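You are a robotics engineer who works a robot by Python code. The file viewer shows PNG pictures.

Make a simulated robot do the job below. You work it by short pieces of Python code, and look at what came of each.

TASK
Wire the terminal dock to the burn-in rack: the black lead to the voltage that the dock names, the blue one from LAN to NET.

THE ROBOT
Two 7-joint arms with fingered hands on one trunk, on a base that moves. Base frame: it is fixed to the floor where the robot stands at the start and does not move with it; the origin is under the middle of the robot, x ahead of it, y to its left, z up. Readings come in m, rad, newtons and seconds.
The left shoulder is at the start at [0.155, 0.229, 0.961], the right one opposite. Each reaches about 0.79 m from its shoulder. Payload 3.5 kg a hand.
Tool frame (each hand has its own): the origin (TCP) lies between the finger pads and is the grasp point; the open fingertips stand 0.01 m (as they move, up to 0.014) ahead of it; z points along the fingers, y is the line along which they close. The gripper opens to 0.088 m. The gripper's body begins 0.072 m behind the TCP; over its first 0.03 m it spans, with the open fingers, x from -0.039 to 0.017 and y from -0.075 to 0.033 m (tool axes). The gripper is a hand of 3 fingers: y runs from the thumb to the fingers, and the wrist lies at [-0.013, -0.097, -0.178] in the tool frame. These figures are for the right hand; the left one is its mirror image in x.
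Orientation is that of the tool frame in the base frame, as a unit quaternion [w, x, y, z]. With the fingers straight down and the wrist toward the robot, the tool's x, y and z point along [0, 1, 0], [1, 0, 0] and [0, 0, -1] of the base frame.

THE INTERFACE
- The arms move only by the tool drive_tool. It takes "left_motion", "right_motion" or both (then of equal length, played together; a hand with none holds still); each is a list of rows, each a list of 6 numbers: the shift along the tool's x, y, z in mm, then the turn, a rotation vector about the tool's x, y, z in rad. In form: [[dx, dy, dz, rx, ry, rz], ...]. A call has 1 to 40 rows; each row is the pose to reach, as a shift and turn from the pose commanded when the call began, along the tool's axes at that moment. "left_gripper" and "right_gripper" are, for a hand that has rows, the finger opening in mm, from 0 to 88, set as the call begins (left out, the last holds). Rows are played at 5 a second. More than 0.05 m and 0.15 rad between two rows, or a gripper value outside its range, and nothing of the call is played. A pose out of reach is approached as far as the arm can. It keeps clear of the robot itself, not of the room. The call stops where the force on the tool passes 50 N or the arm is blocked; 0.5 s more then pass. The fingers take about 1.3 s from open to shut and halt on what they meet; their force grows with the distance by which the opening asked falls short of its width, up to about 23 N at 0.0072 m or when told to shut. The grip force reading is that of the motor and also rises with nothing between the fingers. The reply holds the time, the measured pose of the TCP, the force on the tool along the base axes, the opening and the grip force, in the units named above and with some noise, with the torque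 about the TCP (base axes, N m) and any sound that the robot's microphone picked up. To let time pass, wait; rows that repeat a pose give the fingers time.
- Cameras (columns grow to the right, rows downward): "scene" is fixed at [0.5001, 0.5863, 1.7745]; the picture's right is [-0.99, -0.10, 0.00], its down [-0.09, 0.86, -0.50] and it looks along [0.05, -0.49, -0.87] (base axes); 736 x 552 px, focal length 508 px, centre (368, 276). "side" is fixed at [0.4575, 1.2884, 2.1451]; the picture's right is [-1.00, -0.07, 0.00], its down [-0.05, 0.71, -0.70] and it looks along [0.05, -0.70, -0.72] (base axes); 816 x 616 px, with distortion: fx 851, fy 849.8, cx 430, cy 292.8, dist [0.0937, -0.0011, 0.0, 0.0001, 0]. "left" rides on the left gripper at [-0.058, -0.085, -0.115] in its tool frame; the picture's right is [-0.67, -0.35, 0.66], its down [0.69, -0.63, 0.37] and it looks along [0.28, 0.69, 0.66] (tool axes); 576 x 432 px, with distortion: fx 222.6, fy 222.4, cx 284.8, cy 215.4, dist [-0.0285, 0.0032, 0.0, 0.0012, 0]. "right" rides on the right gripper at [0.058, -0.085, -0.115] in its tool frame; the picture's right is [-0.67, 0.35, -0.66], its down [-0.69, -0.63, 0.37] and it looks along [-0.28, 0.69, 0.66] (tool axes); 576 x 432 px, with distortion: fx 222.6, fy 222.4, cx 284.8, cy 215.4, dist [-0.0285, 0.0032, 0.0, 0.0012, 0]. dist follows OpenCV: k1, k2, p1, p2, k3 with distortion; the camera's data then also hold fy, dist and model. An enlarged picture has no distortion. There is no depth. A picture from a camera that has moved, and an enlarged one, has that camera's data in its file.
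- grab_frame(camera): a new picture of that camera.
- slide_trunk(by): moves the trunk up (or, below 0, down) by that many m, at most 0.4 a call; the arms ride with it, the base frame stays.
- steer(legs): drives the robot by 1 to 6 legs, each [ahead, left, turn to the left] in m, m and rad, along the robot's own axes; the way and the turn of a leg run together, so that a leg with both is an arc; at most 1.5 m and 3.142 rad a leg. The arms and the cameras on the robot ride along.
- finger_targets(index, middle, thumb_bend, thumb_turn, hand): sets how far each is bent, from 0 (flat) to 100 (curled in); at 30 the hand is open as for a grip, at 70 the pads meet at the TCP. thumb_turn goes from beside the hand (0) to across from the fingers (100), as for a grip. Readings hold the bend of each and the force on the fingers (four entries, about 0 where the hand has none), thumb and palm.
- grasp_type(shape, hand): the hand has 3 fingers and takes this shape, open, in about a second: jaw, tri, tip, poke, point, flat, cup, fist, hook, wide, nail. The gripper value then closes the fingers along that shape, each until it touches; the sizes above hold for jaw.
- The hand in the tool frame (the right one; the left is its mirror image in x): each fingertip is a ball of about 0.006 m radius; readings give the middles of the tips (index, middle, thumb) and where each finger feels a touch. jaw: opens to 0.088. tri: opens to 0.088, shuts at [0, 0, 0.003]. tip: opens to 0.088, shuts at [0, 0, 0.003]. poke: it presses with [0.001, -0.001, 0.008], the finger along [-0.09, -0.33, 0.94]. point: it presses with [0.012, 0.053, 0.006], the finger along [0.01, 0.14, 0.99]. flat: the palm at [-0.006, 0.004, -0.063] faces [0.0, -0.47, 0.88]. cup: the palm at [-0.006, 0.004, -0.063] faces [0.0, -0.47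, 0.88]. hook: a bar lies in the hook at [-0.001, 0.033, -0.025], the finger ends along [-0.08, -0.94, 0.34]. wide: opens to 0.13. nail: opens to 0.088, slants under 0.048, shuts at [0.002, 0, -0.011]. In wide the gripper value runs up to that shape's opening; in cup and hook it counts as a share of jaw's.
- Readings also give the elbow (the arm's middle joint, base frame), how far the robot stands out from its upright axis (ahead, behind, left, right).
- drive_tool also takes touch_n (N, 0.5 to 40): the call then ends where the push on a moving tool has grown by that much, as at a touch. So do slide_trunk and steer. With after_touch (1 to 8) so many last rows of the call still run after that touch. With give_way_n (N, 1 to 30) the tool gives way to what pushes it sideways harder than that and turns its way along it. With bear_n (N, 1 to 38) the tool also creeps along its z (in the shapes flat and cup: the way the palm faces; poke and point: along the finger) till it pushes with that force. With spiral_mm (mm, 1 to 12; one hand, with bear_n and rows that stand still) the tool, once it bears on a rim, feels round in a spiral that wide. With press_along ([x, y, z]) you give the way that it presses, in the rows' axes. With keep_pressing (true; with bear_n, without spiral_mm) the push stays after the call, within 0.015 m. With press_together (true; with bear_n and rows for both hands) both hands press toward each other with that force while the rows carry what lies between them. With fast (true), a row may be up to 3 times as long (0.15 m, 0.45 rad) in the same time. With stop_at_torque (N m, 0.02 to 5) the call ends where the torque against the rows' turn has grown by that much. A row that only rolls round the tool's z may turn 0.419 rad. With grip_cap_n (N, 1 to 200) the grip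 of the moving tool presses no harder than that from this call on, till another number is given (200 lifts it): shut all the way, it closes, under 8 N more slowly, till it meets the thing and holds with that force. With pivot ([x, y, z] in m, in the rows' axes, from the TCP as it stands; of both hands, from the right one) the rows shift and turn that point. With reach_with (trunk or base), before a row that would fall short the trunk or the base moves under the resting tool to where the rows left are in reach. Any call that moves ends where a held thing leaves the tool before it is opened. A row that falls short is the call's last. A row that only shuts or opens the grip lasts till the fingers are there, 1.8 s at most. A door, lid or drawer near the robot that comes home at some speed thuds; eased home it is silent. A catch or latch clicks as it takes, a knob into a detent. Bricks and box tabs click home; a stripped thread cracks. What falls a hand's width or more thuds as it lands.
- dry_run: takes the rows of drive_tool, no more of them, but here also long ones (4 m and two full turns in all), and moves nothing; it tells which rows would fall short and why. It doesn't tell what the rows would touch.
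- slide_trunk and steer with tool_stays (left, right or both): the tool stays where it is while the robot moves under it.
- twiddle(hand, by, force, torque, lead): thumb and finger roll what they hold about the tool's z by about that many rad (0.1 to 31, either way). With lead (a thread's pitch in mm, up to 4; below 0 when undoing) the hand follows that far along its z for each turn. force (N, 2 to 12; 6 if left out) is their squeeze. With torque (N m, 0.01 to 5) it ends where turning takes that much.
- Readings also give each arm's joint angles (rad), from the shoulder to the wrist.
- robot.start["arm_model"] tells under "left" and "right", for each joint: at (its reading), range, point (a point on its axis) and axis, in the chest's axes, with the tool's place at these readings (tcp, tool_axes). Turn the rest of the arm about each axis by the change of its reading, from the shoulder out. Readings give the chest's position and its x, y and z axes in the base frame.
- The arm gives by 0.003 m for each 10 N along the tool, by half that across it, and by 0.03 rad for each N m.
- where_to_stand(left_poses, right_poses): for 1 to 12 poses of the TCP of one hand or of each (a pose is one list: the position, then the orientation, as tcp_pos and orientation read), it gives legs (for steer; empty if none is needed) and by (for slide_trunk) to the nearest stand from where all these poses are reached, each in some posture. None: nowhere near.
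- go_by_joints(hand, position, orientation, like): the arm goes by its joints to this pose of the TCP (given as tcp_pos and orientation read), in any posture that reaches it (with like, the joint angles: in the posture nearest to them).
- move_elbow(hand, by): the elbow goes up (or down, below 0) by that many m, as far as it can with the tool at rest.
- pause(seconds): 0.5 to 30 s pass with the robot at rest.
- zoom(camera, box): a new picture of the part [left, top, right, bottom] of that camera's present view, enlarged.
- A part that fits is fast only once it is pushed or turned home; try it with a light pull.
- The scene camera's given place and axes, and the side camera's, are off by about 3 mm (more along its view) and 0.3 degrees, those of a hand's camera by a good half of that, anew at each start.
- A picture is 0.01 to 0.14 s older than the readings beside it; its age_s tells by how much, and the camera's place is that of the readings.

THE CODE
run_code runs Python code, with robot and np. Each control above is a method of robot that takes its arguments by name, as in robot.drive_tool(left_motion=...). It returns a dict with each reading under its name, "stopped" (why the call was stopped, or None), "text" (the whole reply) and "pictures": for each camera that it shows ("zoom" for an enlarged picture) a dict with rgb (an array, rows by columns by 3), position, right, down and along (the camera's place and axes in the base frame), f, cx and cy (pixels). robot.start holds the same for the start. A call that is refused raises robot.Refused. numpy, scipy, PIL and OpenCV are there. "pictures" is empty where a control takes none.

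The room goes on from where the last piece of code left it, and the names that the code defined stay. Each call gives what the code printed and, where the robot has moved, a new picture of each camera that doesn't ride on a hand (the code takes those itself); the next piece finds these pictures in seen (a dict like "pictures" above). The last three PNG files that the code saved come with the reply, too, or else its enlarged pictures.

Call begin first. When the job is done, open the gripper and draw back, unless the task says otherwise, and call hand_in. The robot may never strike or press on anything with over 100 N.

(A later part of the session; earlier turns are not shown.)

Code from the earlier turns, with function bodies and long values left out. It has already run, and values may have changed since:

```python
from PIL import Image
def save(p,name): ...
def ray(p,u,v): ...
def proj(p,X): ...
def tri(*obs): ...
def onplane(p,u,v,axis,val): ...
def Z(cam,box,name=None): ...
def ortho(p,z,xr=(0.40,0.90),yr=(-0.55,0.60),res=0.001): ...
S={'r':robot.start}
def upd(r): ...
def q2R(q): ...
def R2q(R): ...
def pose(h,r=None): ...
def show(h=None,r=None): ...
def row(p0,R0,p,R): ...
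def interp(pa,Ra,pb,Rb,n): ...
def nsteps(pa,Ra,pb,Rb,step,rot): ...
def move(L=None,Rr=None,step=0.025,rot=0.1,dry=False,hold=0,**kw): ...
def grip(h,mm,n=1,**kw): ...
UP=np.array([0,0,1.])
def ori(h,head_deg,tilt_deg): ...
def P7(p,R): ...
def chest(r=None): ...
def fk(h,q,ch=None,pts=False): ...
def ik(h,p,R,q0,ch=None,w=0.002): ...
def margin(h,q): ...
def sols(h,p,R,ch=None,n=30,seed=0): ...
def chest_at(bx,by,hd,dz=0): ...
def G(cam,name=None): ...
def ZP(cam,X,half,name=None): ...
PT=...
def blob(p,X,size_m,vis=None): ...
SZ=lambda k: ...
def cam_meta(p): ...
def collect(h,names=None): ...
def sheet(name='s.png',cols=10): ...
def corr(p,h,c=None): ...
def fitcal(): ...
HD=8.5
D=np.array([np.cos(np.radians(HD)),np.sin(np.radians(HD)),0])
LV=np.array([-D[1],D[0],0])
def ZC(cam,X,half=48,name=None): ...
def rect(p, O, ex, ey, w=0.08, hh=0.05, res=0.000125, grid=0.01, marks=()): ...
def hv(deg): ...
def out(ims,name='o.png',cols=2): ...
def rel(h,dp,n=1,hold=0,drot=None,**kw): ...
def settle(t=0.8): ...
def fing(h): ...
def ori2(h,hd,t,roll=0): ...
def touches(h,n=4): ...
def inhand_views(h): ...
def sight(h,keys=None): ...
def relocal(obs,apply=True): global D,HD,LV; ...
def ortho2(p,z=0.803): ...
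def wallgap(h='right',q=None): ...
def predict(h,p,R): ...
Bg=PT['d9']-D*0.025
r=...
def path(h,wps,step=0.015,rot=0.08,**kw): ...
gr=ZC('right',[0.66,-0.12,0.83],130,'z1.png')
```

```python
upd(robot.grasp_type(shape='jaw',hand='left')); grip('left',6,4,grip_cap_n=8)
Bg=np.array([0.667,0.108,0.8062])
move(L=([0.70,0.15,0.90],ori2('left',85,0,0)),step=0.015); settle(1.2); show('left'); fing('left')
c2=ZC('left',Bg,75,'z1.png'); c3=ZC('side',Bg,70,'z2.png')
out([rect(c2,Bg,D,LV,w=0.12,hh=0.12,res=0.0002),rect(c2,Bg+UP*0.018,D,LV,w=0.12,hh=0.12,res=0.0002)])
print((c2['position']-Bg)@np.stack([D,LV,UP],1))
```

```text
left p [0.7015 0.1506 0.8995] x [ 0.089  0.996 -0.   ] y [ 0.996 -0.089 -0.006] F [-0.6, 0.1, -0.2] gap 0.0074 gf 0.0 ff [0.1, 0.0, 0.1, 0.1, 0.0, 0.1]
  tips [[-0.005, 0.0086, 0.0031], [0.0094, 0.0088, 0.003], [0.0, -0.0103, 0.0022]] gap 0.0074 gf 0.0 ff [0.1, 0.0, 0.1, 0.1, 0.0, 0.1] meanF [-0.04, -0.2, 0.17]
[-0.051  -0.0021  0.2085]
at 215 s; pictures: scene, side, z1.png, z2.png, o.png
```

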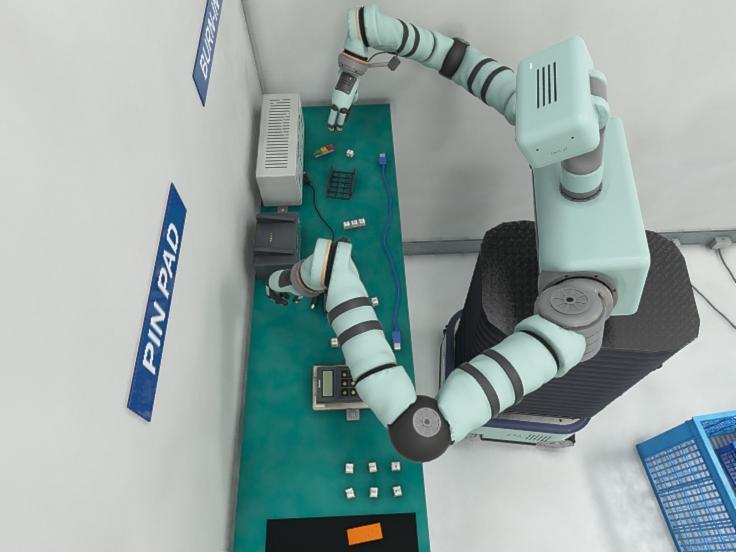

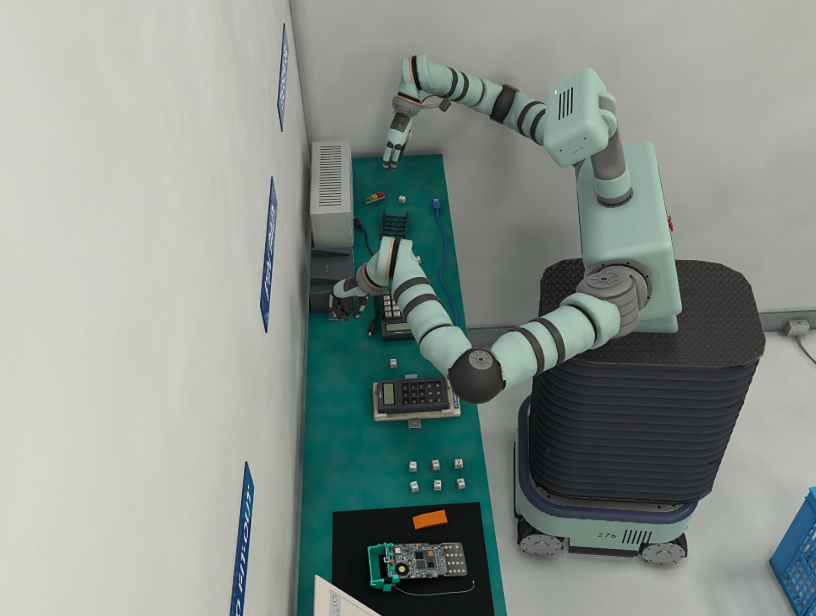

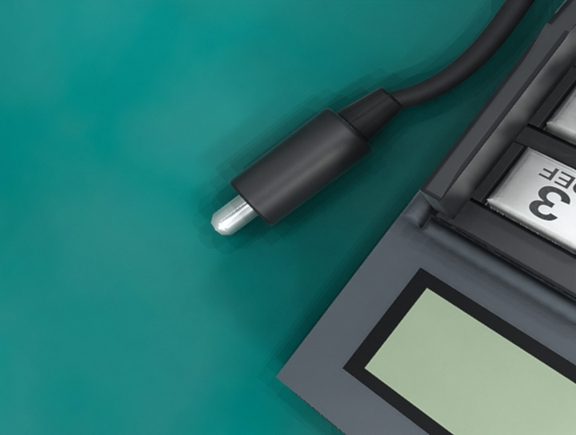

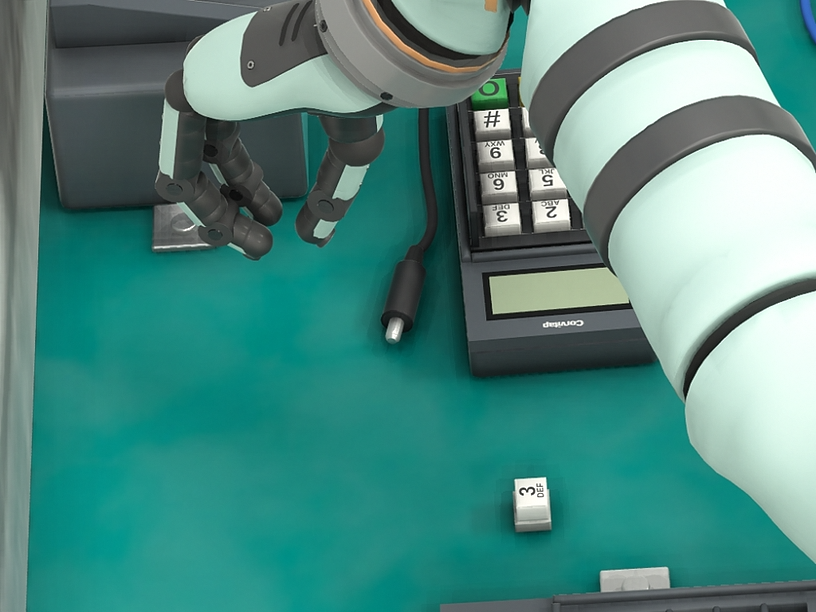

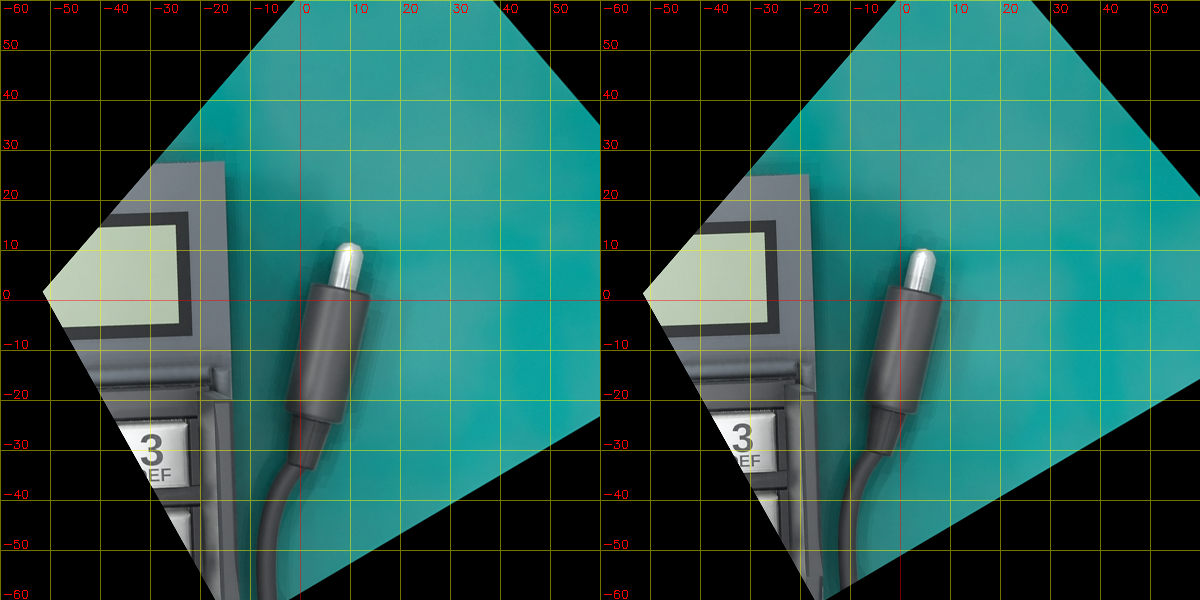

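```python
Bc=Bg+D*0.0055-LV*0.0108; hB=87.5
RB=ori2('left',hB,0,3); gB=Bc-hv(hB)*0.002+RB[:,1]*0.0008
predict('left',[gB[0],gB[1],0.82],RB)
move(L=([gB[0],gB[1],0.85],RB),step=0.012,left_gripper=3); settle(0.8); show('left'); fing('left')
move(L=([gB[0],gB[1],0.824],RB),step=0.005,touch_n=2); settle(0.8); show('left'); print(gB)
r=upd(robot.drive_tool(left_motion=[[0]*6]*10,bear_n=3)); print(r['stopped']); show('left'); fing('left'); print(S['r'].get('left_touch'))
c2=ZC('left',Bc,60,'z1.png'); c3=ZC('side',Bc,70,'z2.png')
```

```text
left q [ 1.55  0.98 -1.18  1.9   1.42 -1.61  1.75] err 0.0000 margin 0.61 elbow [0.469 0.374 1.01 ] wallgap 0.583
left p [0.6742 0.095  0.8496] x [ 0.048  0.999 -0.002] y [ 0.998 -0.048 -0.044] F [0.6, 0.7, 0.0] gap 0.003 gf 0.1 ff [0.0, 0.0, 0.0, 0.0, 0.0, 0.1]
  tips [[-0.0052, 0.0069, 0.0039], [0.0088, 0.0079, 0.0042], [0.0012, -0.0076, 0.0015]] gap 0.003 gf 0.1 ff [0.0, 0.0, 0.0, 0.0, 0.0, 0.1] meanF [0.03, 0.06, -0.17]
left p [0.6752 0.0967 0.8245] x [0.041 0.999 0.007] y [ 0.998 -0.041 -0.057] F [-0.5, 0.5, 0.1] gap 0.003 gf 0.1 ff [0.1, 0.1, 0.0, 0.1, 0.0, 0.0]
[0.6747 0.0961 0.8062]
None
left p [0.6737 0.096  0.8179] x [0.041 0.999 0.007] y [ 0.998 -0.041 -0.057] F [-0.6, -0.3, 3.0] gap 0.0028 gf 0.1 ff [0.1, 0.1, 0.1, 0.0, 3.1, 0.0]
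  tips [[-0.0052, 0.0069, 0.0039], [0.0088, 0.0079, 0.0042], [0.0012, -0.0076, 0.0015]] gap 0.0028 gf 0.1 ff [0.1, 0.1, 0.1, 0.0, 3.1, 0.0] meanF [-0.26, 0.02, 0.9]
[None, None, [-0.0003, -0.0049, 0.006]]
at 223 s; pictures: scene, side, z1.png, z2.png
```

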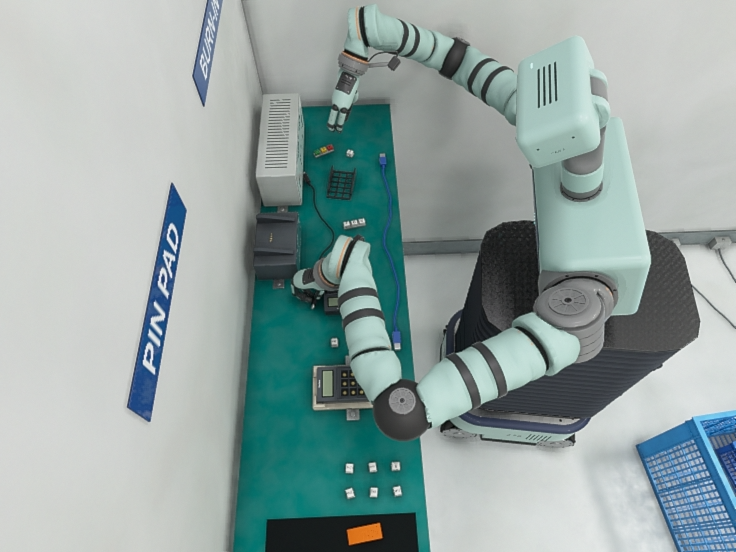

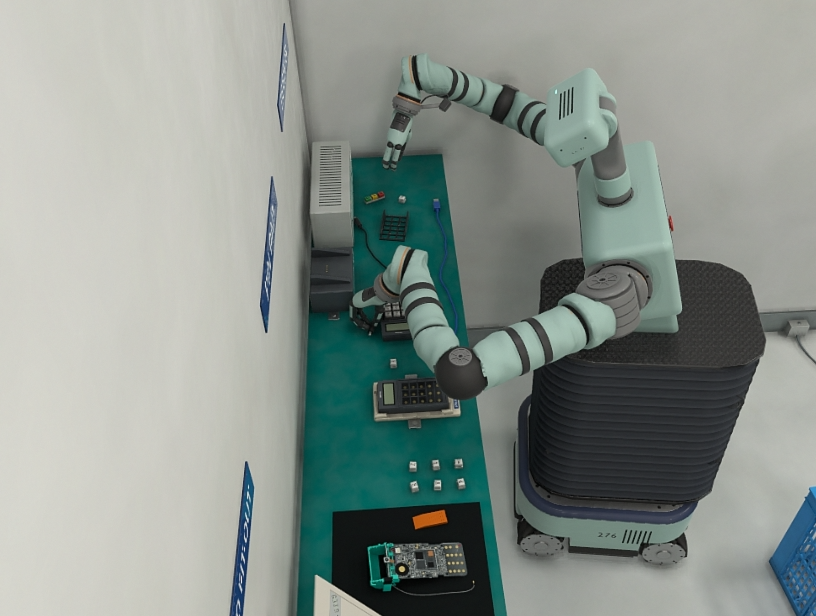

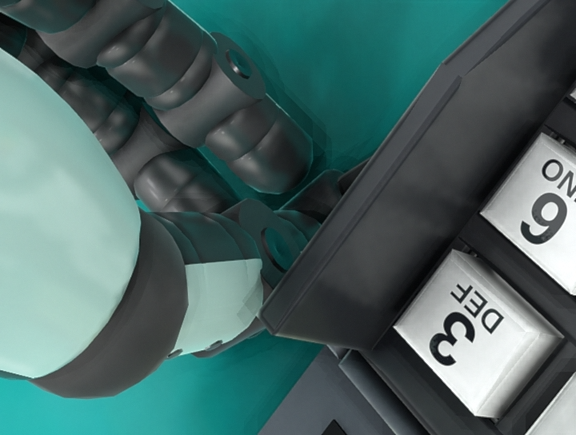

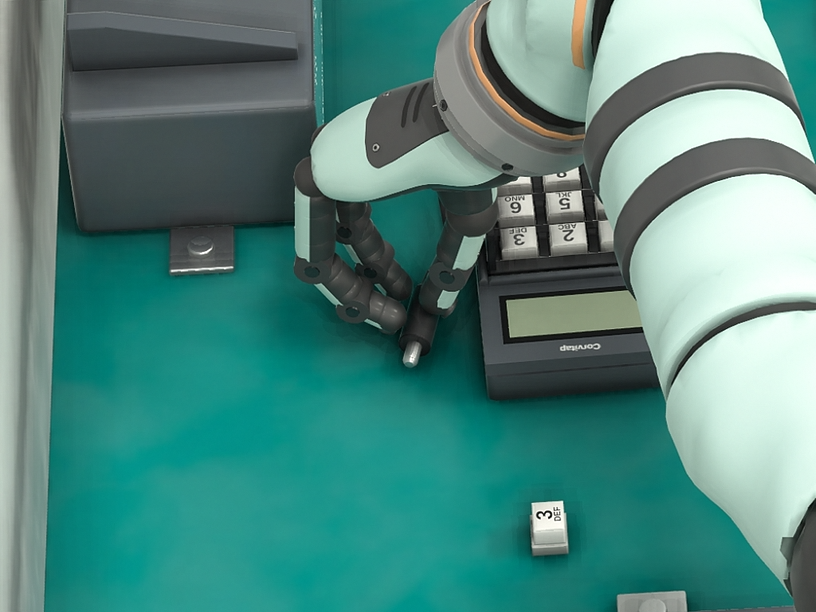

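```python
rel('left',UP*0.002,1); rel('left',-RB[:,1]*0.0017,1,hold=1)
r=upd(robot.drive_tool(left_motion=[[0]*6]*8,bear_n=3)); print(r['stopped']); show('left'); print(S['r'].get('left_touch'))
r=rel('left',np.array([0.008,0.03,0]),8,bear_n=3); show('left'); print(S['r'].get('left_touch'))
c3=ZC('side',Bc+LV*0.03,70,'z2.png'); c2=ZC('left',pose('left')[0],60,'z1.png')
```

```text
None
left p [0.671  0.0961 0.8147] x [0.041 0.999 0.007] y [ 0.998 -0.041 -0.057] F [-0.2, 0.1, 3.8] gap 0.0044 gf 0.0 ff [0.6, 0.6, 0.1, 0.0, 2.0, 0.1]
[[-0.0054, 0.0042, 0.0074], [0.0084, 0.0037, 0.0065], [0.0003, -0.0055, 0.0055]]
left p [0.6792 0.125  0.8172] x [0.04  0.999 0.003] y [ 0.998 -0.039 -0.055] F [0.0, -2.6, 3.6] gap 0.0032 gf 0.0 ff [1.2, 0.8, 0.1, 0.1, 2.6, 0.0]
[[-0.0051, 0.0039, 0.0065], [0.0089, 0.0025, 0.006], [-0.0002, -0.0047, 0.0058]]
at 228 s; pictures: scene, side, z2.png, z1.png
```

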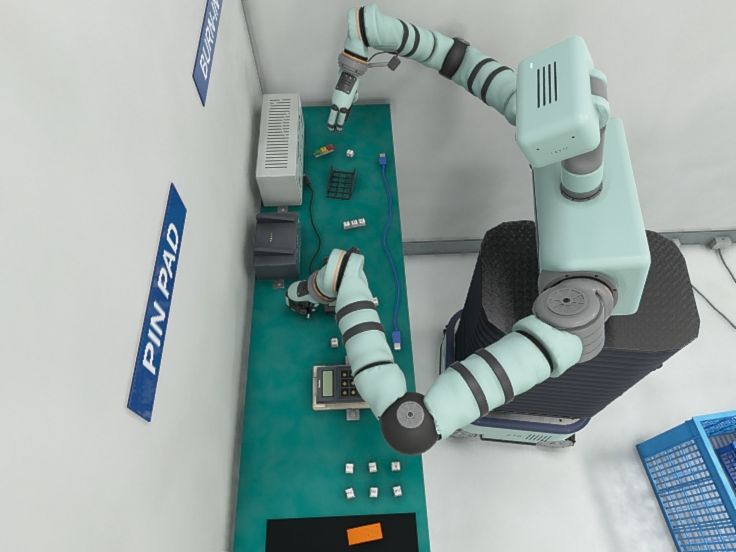

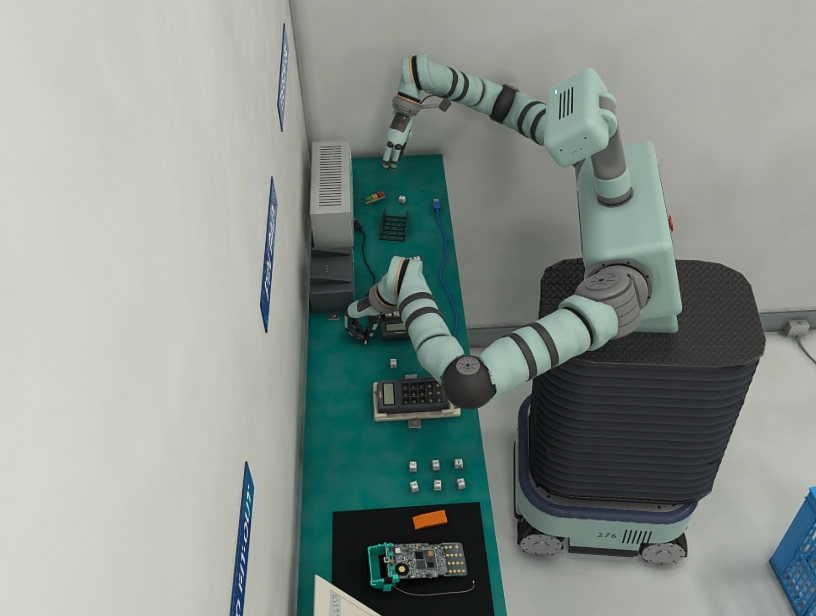

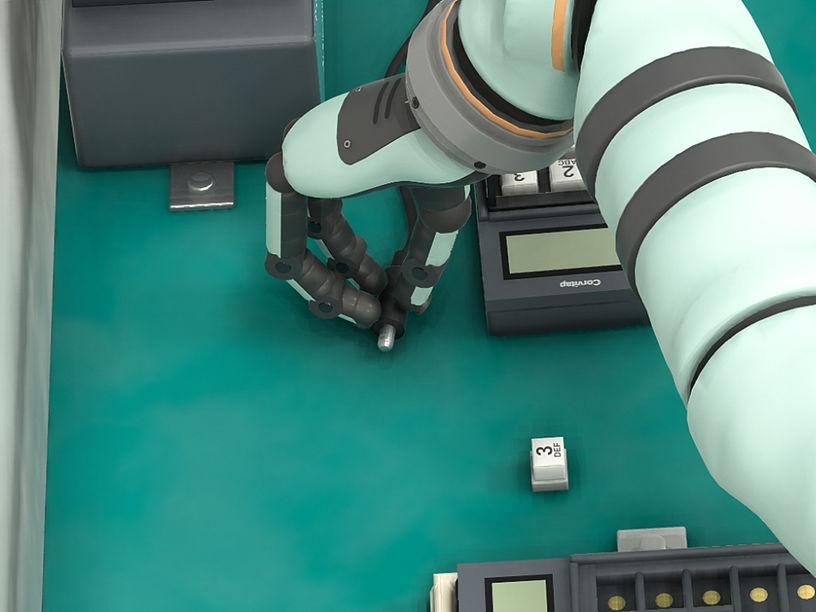

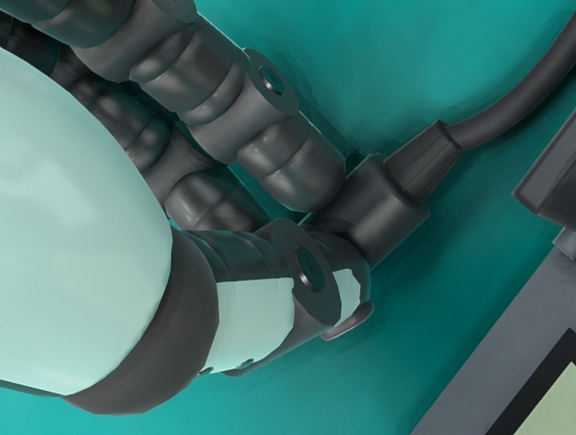

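```python
rel('left',UP*0.012,3); rel('left',UP*0.045+np.array([0.005,0.012,0]),4,left_gripper=22); settle(1.2); show('left'); fing('left')
Bg=np.array([0.679,0.122,0.8062])
c2=ZC('left',Bg,60)
out([rect(c2,Bg,hv(hB),hv(hB+90))],cols=1)
```

```text
left p [0.6851 0.1392 0.8726] x [0.041 0.999 0.009] y [ 0.997 -0.041 -0.058] F [-0.4, 0.1, 0.5] gap 0.0209 gf 0.1 ff [0.1, 0.1, 0.0, 0.0, 0.0, 0.0]
  tips [[-0.0049, 0.0171, 0.0027], [0.0087, 0.0172, 0.0029], [0.0, -0.0183, 0.0026]] gap 0.0209 gf 0.1 ff [0.1, 0.1, 0.0, 0.0, 0.0, 0.0] meanF [0.14, -0.3, -0.05]
at 231 s; pictures: scene, side, o.png
```

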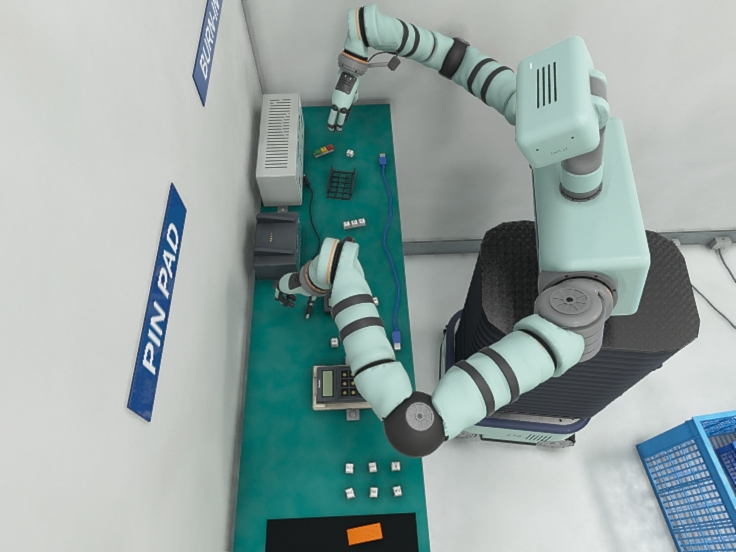

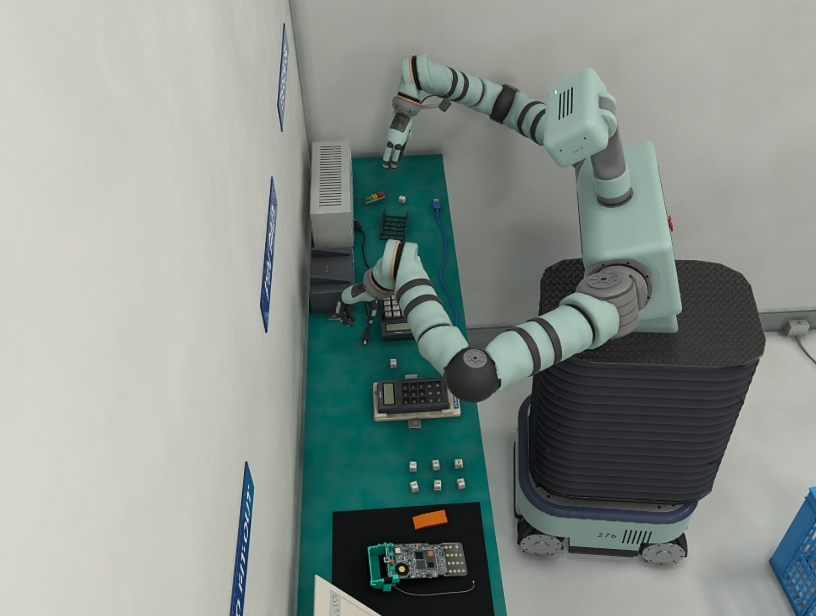

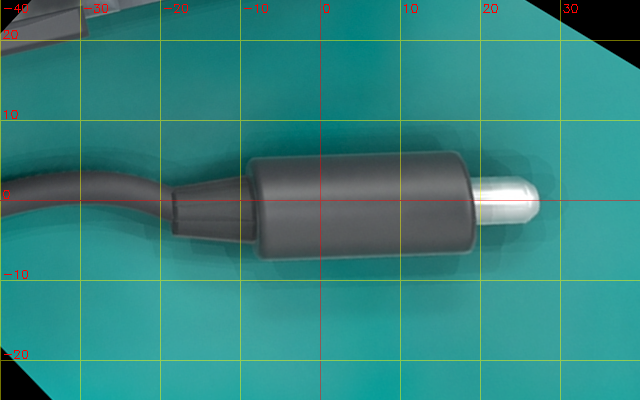

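```python
def goto(h,p,R,step=0.01,tol=0.0007,tries=3,wait=0.8,**kw):
    for i in range(tries):
        move(**{('L' if h=='left' else 'Rr'):(p,R)},step=step,**kw); st=S['r']['stopped']; settle(wait)
        if st or np.linalg.norm(pose(h)[0]-p)<tol: break
        kw={k:v for k,v in kw.items() if 'gripper' not in k}
def offs(h):
    r=S['r']; t=r.get(h+'_touch'); f=r[h+'_fingertips']
    if t is None: print('  no touch'); return
    print('  ',[None if a is None else np.round((np.array(a)-np.array(b))*1000,1).tolist() for a,b in zip(t,f)],'gf',r[h+'_finger_force'],r[h+'_finger forces'])
def pick(h,C,hd,back=0.003,tilt=0,roll=0,opening=20,bear=6,cap=8):
    R=ori2(h,hd,tilt,roll); g=C-hv(hd)*back+R[:,1]*0.0008
    move(**{('L' if h=='left' else 'Rr'):([g[0],g[1],0.835],R)},step=0.012,**{h+'_gripper':opening}); settle(0.6)
    goto(h,np.array([g[0],g[1],0.8155]),R,step=0.005,tol=0.001,tries=2); show(h); print('  aim',g)
    r=upd(robot.drive_tool(**{h+'_motion':[[0]*6]*10},bear_n=bear)); print(r['stopped']); show(h); fing(h)
def shut(h,bear=6,cap=8,n=8):
    r=upd(robot.drive_tool(**{h+'_motion':[[0]*6]*n,h+'_gripper':0},bear_n=bear,grip_cap_n=cap)); print(r['stopped']); show(h); fing(h); offs(h)
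Bc=Bg+hv(hB)*0.005+hv(hB+90)*-0.0006; hB=89.3
pick('left',Bc,hB)
shut('left')
rel('left',UP*0.01,3); show('left'); fing('left'); offs('left')
```

```text
left p [0.6793 0.1254 0.8155] x [ 0.02   1.    -0.001] y [ 1.    -0.02   0.004] F [-0.2, 0.1, 0.6] gap 0.0194 gf 0.1 ff [0.0, 0.1, 0.1, 0.1, 0.0, 0.1]
  aim [0.6806 0.124  0.8062]
None
left p [0.679  0.1237 0.81  ] x [ 0.02   1.    -0.004] y [ 1.    -0.02   0.004] F [-0.2, 1.1, 6.1] gap 0.0206 gf 0.0 ff [0.4, 1.1, 0.0, 0.0, 4.0, 0.0]
  tips [[-0.0049, 0.0164, 0.0028], [0.0087, 0.0154, 0.0029], [0.0005, -0.0158, 0.0019]] gap 0.0206 gf 0.0 ff [0.4, 1.1, 0.0, 0.0, 4.0, 0.0] meanF [0.05, -0.14, 4.13]
None
left p [0.6788 0.1234 0.8103] x [ 0.02   1.    -0.004] y [ 1.    -0.02   0.001] F [-2.2, 0.0, 5.9] gap 0.0059 gf 7.8 ff [4.9, 2.8, 0.0, 0.1, 13.1, 0.0]
  tips [[-0.0042, 0.0079, 0.0025], [0.0104, 0.0073, 0.0031], [-0.0002, -0.0134, 0.0031]] gap 0.0059 gf 7.8 ff [4.9, 2.8, 0.0, 0.1, 13.1, 0.0] meanF [-1.83, -0.02, 6.15]
   [[-0.8, -5.5, 0.4], [0.3, -4.0, -0.3], [-0.9, 3.6, 3.2]] gf 7.8 [4.9, 2.8, 0.0, 0.1, 13.1, 0.0]
left p [0.6812 0.1254 0.818 ] x [ 0.02   1.    -0.001] y [ 1.    -0.02   0.004] F [0.1, 0.3, -0.5] gap 0.0059 gf 7.9 ff [5.2, 3.0, 0.0, 0.1, 8.0, 0.1]
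  tips [[-0.0042, 0.0079, 0.0025], [0.0104, 0.0073, 0.0031], [-0.0002, -0.0134, 0.0031]] gap 0.0059 gf 7.9 ff [5.2, 3.0, 0.0, 0.1, 8.0, 0.1] meanF None
   [[-0.7, -5.0, 1.9], [0.0, -4.5, -0.6], [0.4, 4.8, 0.7]] gf 7.9 [5.2, 3.0, 0.0, 0.1, 8.0, 0.1]
at 241 s; pictures: scene, side
```

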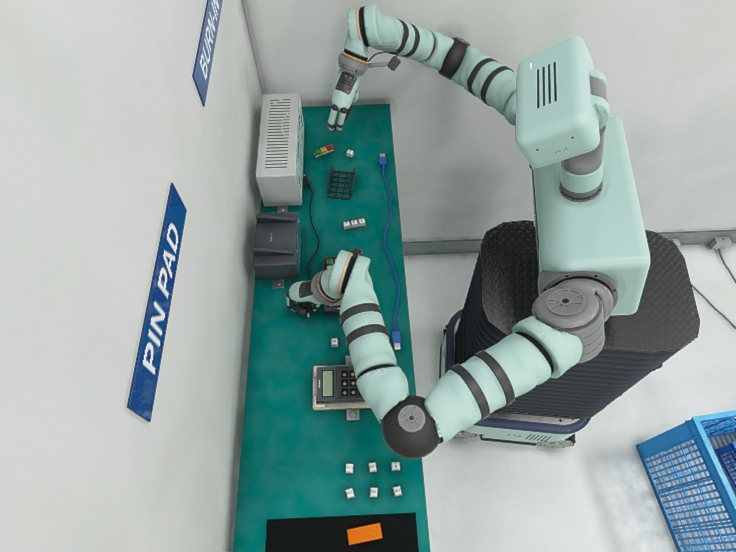

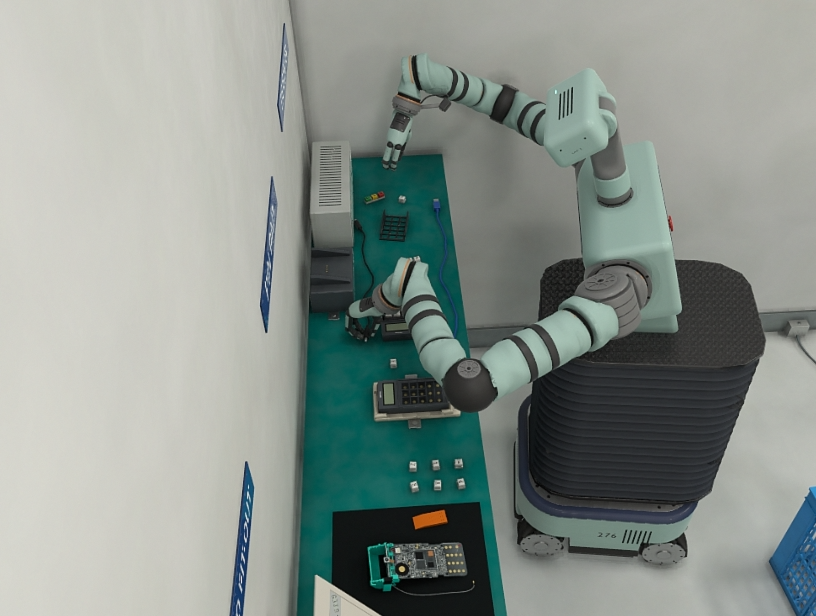

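```python
W=[([0.675,0.105,0.87],None),([0.64,0.085,0.94],ori2('left',100,0,0)),([0.585,0.115,0.945],ori2('left',110,0,0))]
path('left',W,step=0.018,dry=True)
path('left',W,step=0.018)
show('left'); offs('left'); print(S['r']['left_joint angles'],S['r']['left_elbow'])
gr=ZC('right',[0.68,-0.12,0.82],130,'z1.png')
Image.fromarray(ortho(gr,0.806,xr=(0.55,0.80),yr=(-0.28,0.1),res=0.0005)).save('o.png')
```

```text
every row is in reach
left fingertips at the last pose, as now bent (base frame): [[0.593, 0.111, 0.942], [0.588, 0.125, 0.942], [0.573, 0.109, 0.942]]
left p [0.5839 0.1136 0.9452] x [-0.348  0.938 -0.001] y [ 0.937  0.348 -0.004] F [-0.1, 0.3, -0.2] gap 0.0058 gf 8.1 ff [4.9, 3.4, 0.0, 0.0, 8.1, 0.1]
   [[-0.4, -5.5, 1.5], [-0.4, -4.7, -0.5], [-1.1, 4.2, 0.2]] gf 8.1 [4.9, 3.4, 0.0, 0.0, 8.1, 0.1]
[2.049, 1.145, -1.344, 2.239, 2.009, -2.082, 2.58] [0.4458, 0.3784, 1.1403]
at 244 s; pictures: scene, side, z1.png, o.png
```

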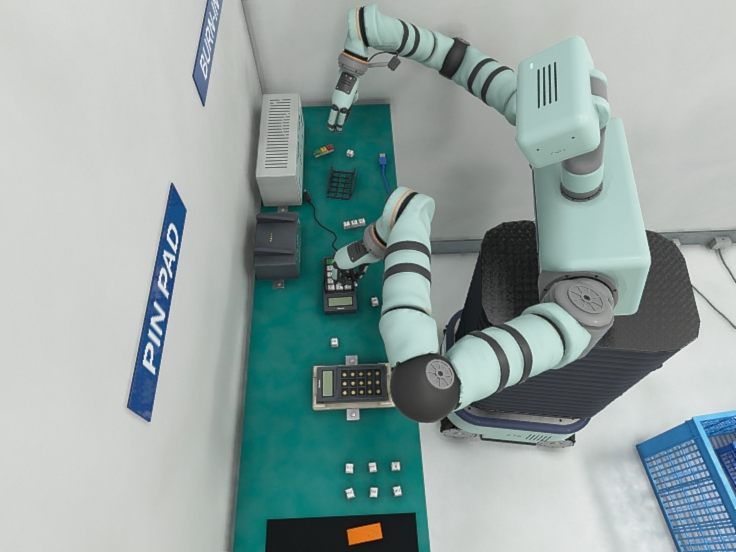

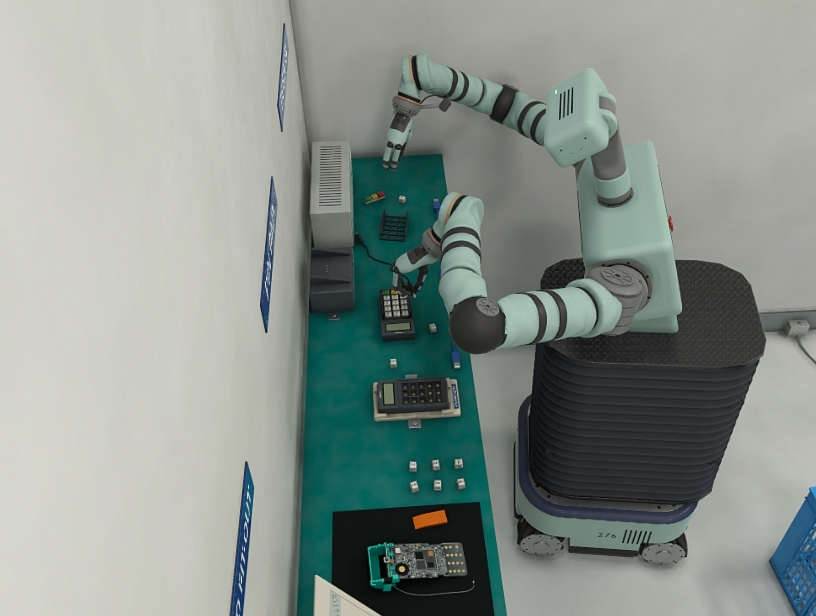

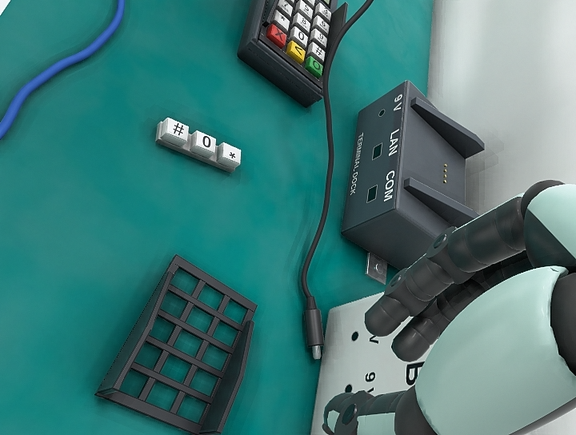

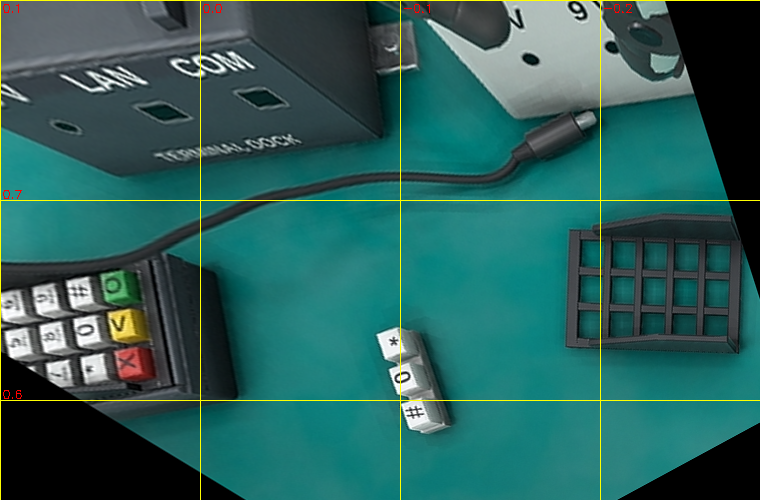

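```python
W=[([0.535,0.15,0.95],ori2('left',108,0,0)),([0.515,0.195,0.95],ori2('left',105,0,0))]
path('left',W,step=0.016,dry=True)
path('left',W,step=0.016)
show('left'); offs('left'); print(S['r']['left_joint angles'],S['r']['left_elbow'])
gr=ZC('right',[0.68,-0.10,0.82],130,'z1.png')
Image.fromarray(ortho(gr,0.806,xr=(0.55,0.80),yr=(-0.28,0.1),res=0.0005)).save('o.png')
```

```text
left hand would fall short: row 7, 8 (row 7: joint 4 at its end (1 is at the shoulder); short by 0.006 m and 0.0 rad; another posture of the arm reaches the last pose; with reach_with the robot looks for a place from which the rows are in reach)
left fingertips at the last pose, as now bent (base frame): [[0.524, 0.192, 0.946], [0.52, 0.207, 0.946], [0.503, 0.193, 0.946]]
left p [0.5223 0.1775 0.9493] x [-0.277  0.961  0.006] y [ 0.961  0.277 -0.005] F [-0.8, 0.5, 0.0] gap 0.0058 gf 7.7 ff [5.0, 3.3, 0.1, 0.0, 8.1, 0.1]
   [[-0.6, -4.8, 0.9], [-0.6, -4.4, 0.4], [-0.9, 4.7, 0.0]] gf 7.7 [5.0, 3.3, 0.1, 0.0, 8.1, 0.1]
[1.838, 1.429, -1.007, 2.517, 2.155, -2.178, 2.522] [0.3919, 0.4501, 1.1095]
at 246 s; pictures: scene, side, z1.png, o.png
```

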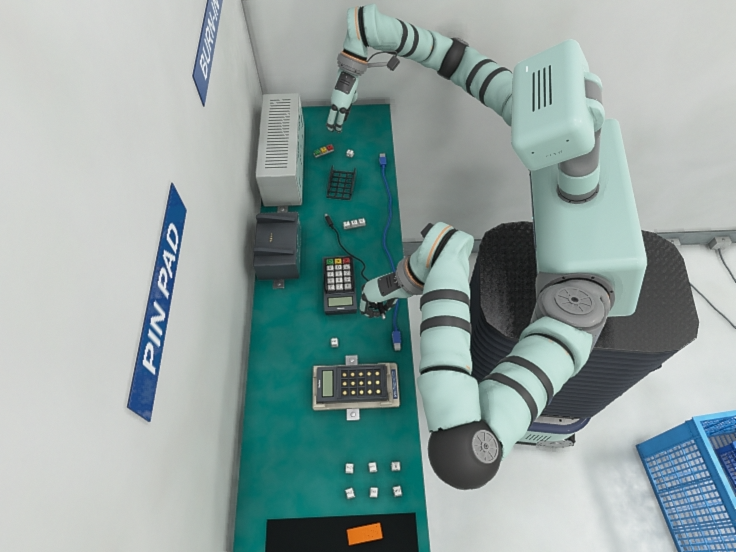

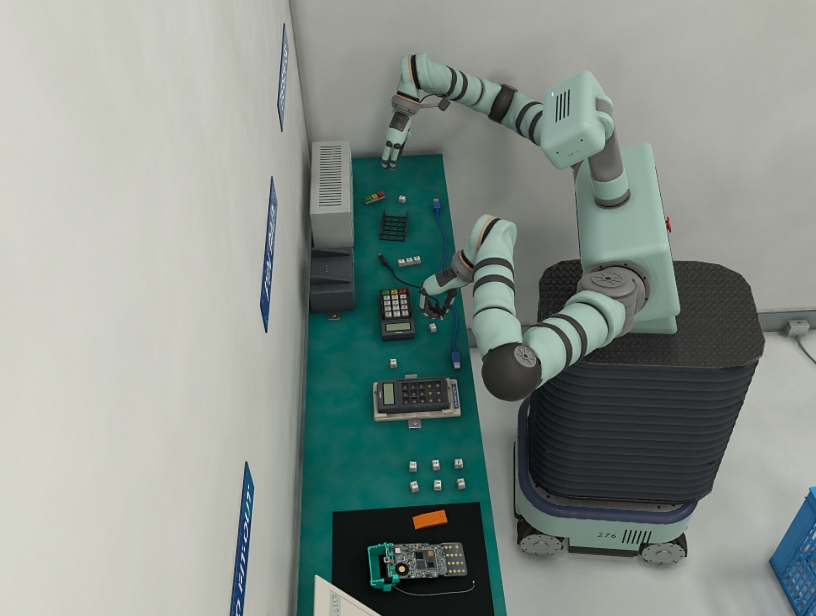

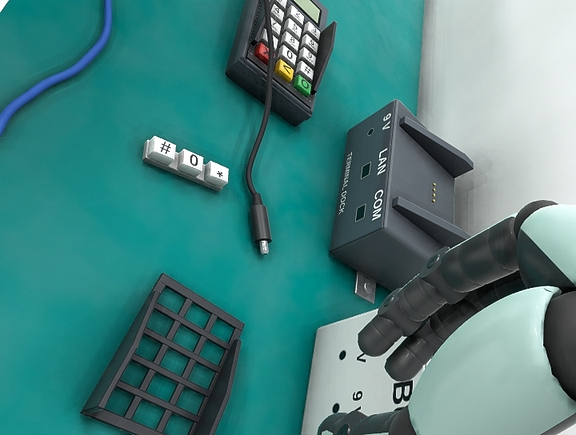

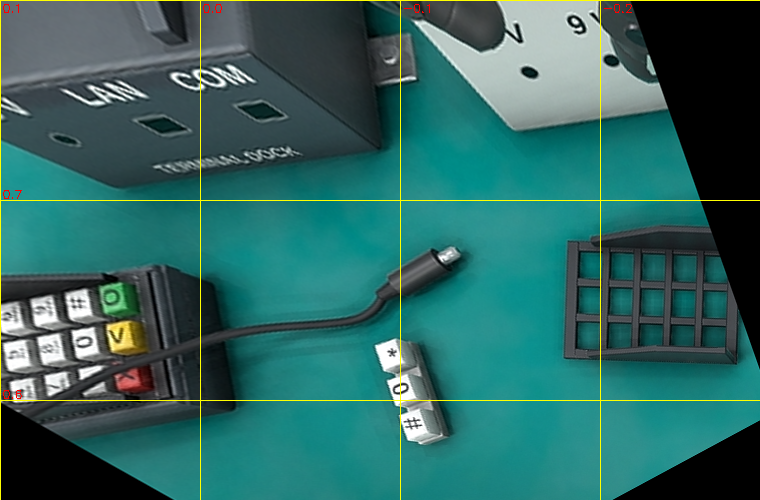

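```python
W=[([0.60,0.203,0.95],ori2('left',100,0,0)),([0.69,0.21,0.95],ori2('left',92,0,0)),([0.692,0.235,0.88],None),([0.69,0.247,0.822],None)]
path('left',W,step=0.02,dry=True)
path('left',W,step=0.02)
show('left'); offs('left'); print(S['r']['left_elbow'])
rel('left',-UP*0.012,4,touch_n=1.5); show('left'); offs('left')
grip('left',22,4)
rel('left',UP*0.06,5); settle(1.0)
gr=ZC('right',[0.68,-0.10,0.82],130,'z1.png')
Image.fromarray(ortho(gr,0.806,xr=(0.55,0.80),yr=(-0.28,0.1),res=0.0005)).save('o.png')
```

```text
every row is in reach
left fingertips at the last pose, as now bent (base frame): [[0.701, 0.241, 0.82], [0.7, 0.255, 0.82], [0.681, 0.245, 0.82]]
left p [0.694  0.2472 0.8226] x [-0.034  0.999 -0.   ] y [0.999 0.034 0.006] F [-0.5, -0.4, -0.1] gap 0.0048 gf 7.9 ff [4.4, 3.1, 0.1, 0.1, 7.6, 0.0]
   [[-0.6, -4.3, 3.4], [0.0, -4.0, 0.6], [-0.7, 4.1, 1.0]] gf 7.9 [4.4, 3.1, 0.1, 0.1, 7.6, 0.0]
[0.3931, 0.4606, 0.976]
STOPPED: stopped in row 4 (left hand): the force on the tool changed by as much as was asked; the c
left p [0.6941 0.2453 0.8117] x [-0.037  0.999 -0.003] y [0.999 0.037 0.006] F [0.4, 1.2, 0.8] gap 0.0048 gf 8.4 ff [5.5, 2.9, 0.0, 0.0, 7.9, 0.0]
STOPPED stopped in row 4 (left hand): the force on the tool changed by as much as was asked; the commanded pose now lies on the row's line, as far along as the tool got
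   [[-0.3, -4.5, 1.5], [-0.7, -4.3, 0.8], [-0.6, 3.8, 0.6]] gf 8.4 [5.5, 2.9, 0.0, 0.0, 7.9, 0.0]
at 257 s; pictures: scene, side, z1.png, o.png
```

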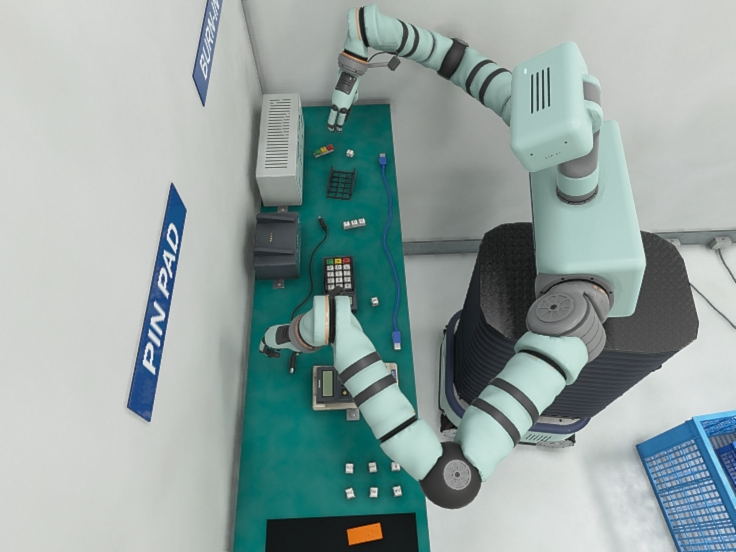

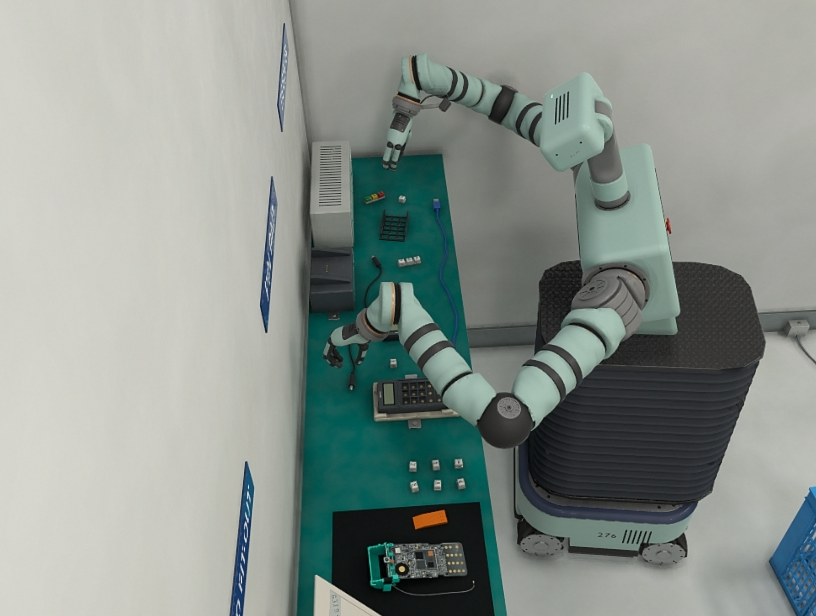

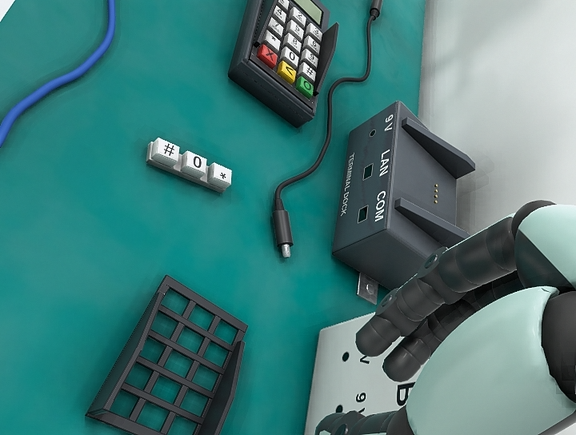

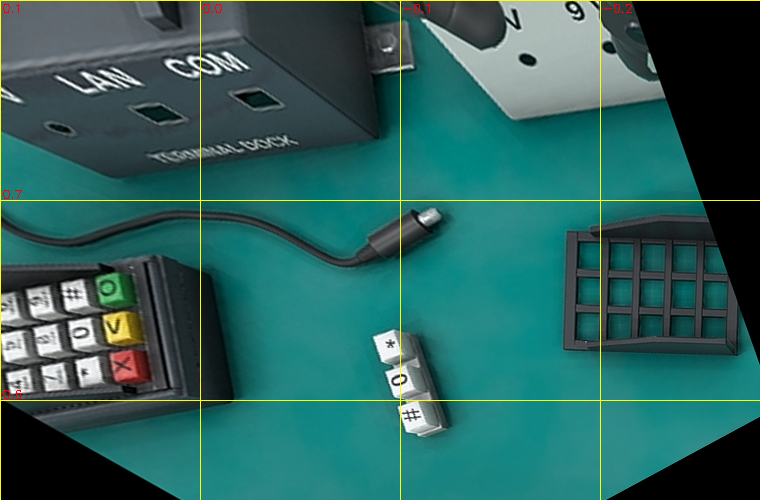

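```python
RO=ori2('left',HD,0,-42); pO=np.array([0.68,0.01,0.895])
print(RO.round(2), pO+RO@np.array([-0.058,-0.085,-0.115]), pO+RO@np.array([0.013,-0.097,-0.178]))
q=predict('left',pO,RO); print(fk('left',q,None,True)[2])
Ag=np.array([0.683,-0.10,0.8062]); hA=-57
predict('right',Ag+UP*0.07,ori2('right',hA,0,2)); predict('right',Ag+UP*0.005,ori2('right',hA,0,2)); predict('right',PT['r9']-D*0.02,ori2('right',HD,0,2))
path('left',[([0.67,0.15,0.94],ori2('left',50,0,-15)),(pO,RO)],step=0.02,dry=True)
print(S['r']['chest position'],S['r']['trunk travel left (down, up)'])
```

```text
[[ 0.99  0.11  0.1 ]
 [ 0.15 -0.74 -0.66]
 [ 0.    0.67 -0.74]] [0.6021 0.1401 0.9236] [0.6649 0.201  0.9624]
left q [ 1.01  0.44 -0.12  1.57  2.04 -1.44 -0.41] err 0.0001 margin 0.82 elbow [0.432 0.294 0.822] wallgap 0.61
[[0.1926 0.1524 1.0112]
 [0.2113 0.217  1.0146]
 [0.271  0.2432 0.952 ]
 [0.4317 0.2938 0.8222]
 [0.5192 0.2698 0.8535]
 [0.6645 0.2007 0.9625]
 [0.6724 0.1473 0.9519]]
right q [ 1.34  0.75 -0.6   1.8   1.58 -1.84  1.06] err 0.0000 margin 0.72 elbow [ 0.478 -0.38   0.931] wallgap 0.118
right q [ 1.18  0.68 -0.58  1.79  1.4  -1.76  0.96] err 0.0000 margin 0.72 elbow [ 0.458 -0.374  0.881] wallgap 0.126
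right q [ 1.39  0.72 -0.43  0.99  2.29 -2.17 -0.5 ] err 0.0001 margin 0.57 elbow [ 0.487 -0.369  0.944] wallgap 0.119
every row is in reach
left fingertips at the last pose, as now bent (base frame): [[0.677, -0.007, 0.904], [0.691, -0.005, 0.904], [0.678, 0.02, 0.882]]
[0.1592, -0.0205, 1.0223] [-0.111, 0.344]
at 257 s; pictures: scene, side
```

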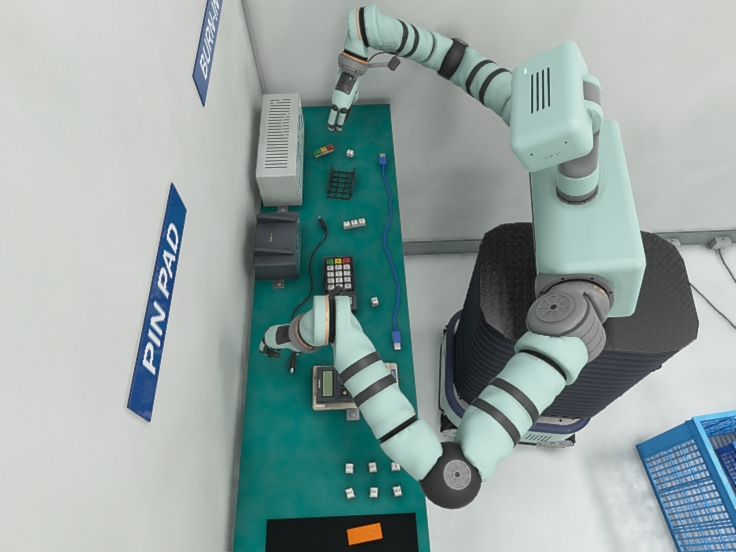

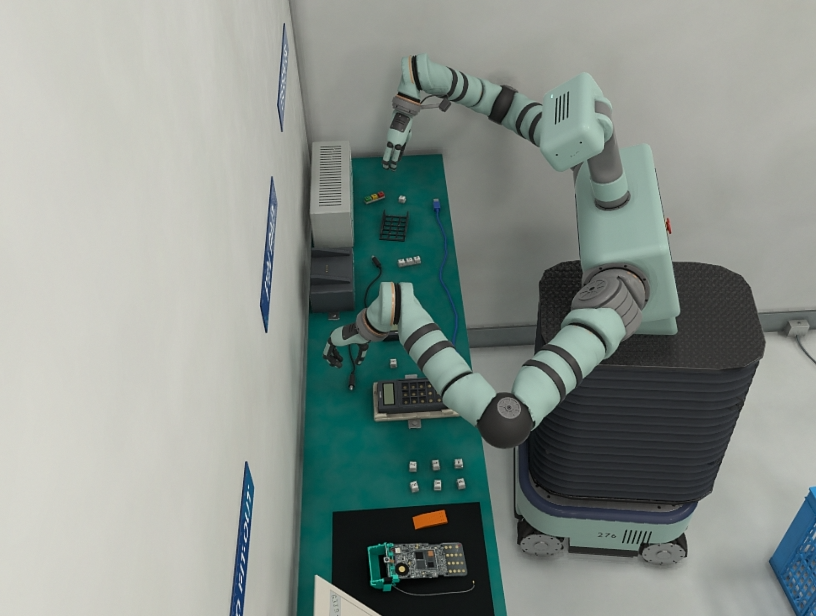

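```python
def links(h):
    P=fk(h,S['r'][h+'_joint angles'],None,True)[2]; print(h,'q',np.round(S['r'][h+'_joint angles'],2),'elbow',S['r'][h+'_elbow'],'fore',P[4].round(3),'wrist',P[5].round(3),'wallgap',wallgap(h))
move(L=([0.67,0.15,0.96],ori2('left',40,0,-10)),step=0.025); links('left')
upd(robot.move_elbow(hand='left',by=0.08)); links('left')
predict('left',pO+UP*0.04,RO)
move(L=([0.675,0.07,0.95],ori2('left',15,0,-28)),step=0.025); links('left')
upd(robot.move_elbow(hand='left',by=0.05)); links('left')
q=predict('left',pO,RO); print(fk('left',q,None,True)[2])
```

```text
left q [ 1.31  1.2  -0.5   1.87  1.96 -1.4   0.44] elbow [0.4103, 0.4436, 0.9993] fore [0.488 0.394 1.038] wrist [0.595 0.255 1.122] wallgap 0.685
left q [ 1.67  1.42 -1.05  1.89  2.05 -1.02  0.29] elbow [0.3892, 0.4542, 1.0772] fore [0.472 0.402 1.096] wrist [0.594 0.253 1.122] wallgap 0.686
left q [ 1.22  0.85 -0.58  1.6   2.37 -0.96 -0.62] err 0.0001 margin 0.49 elbow [0.452 0.374 0.917] wallgap 0.61
left q [ 1.41  1.17 -0.8   1.73  2.36 -0.92 -0.41] elbow [0.4326, 0.4272, 1.001] fore [0.512 0.379 1.021] wrist [0.638 0.237 1.064] wallgap 0.655
left q [ 1.62  1.26 -1.12  1.73  2.58 -0.77 -0.62] elbow [0.4268, 0.4315, 1.0455] fore [0.51  0.38  1.054] wrist [0.64  0.236 1.064] wallgap 0.654
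left q [ 1.33  0.98 -0.91  1.59  2.69 -0.75 -0.99] err 0.0000 margin 0.17 elbow [0.451 0.393 0.95 ] wallgap 0.61
[[0.1924 0.152  1.0077]
 [0.2152 0.2149 1.0155]
 [0.28   0.2746 0.9952]
 [0.4511 0.3925 0.9496]
 [0.5337 0.3439 0.9493]
 [0.6646 0.2008 0.9625]
 [0.6725 0.1473 0.9519]]
at 264 s; pictures: scene, side
```

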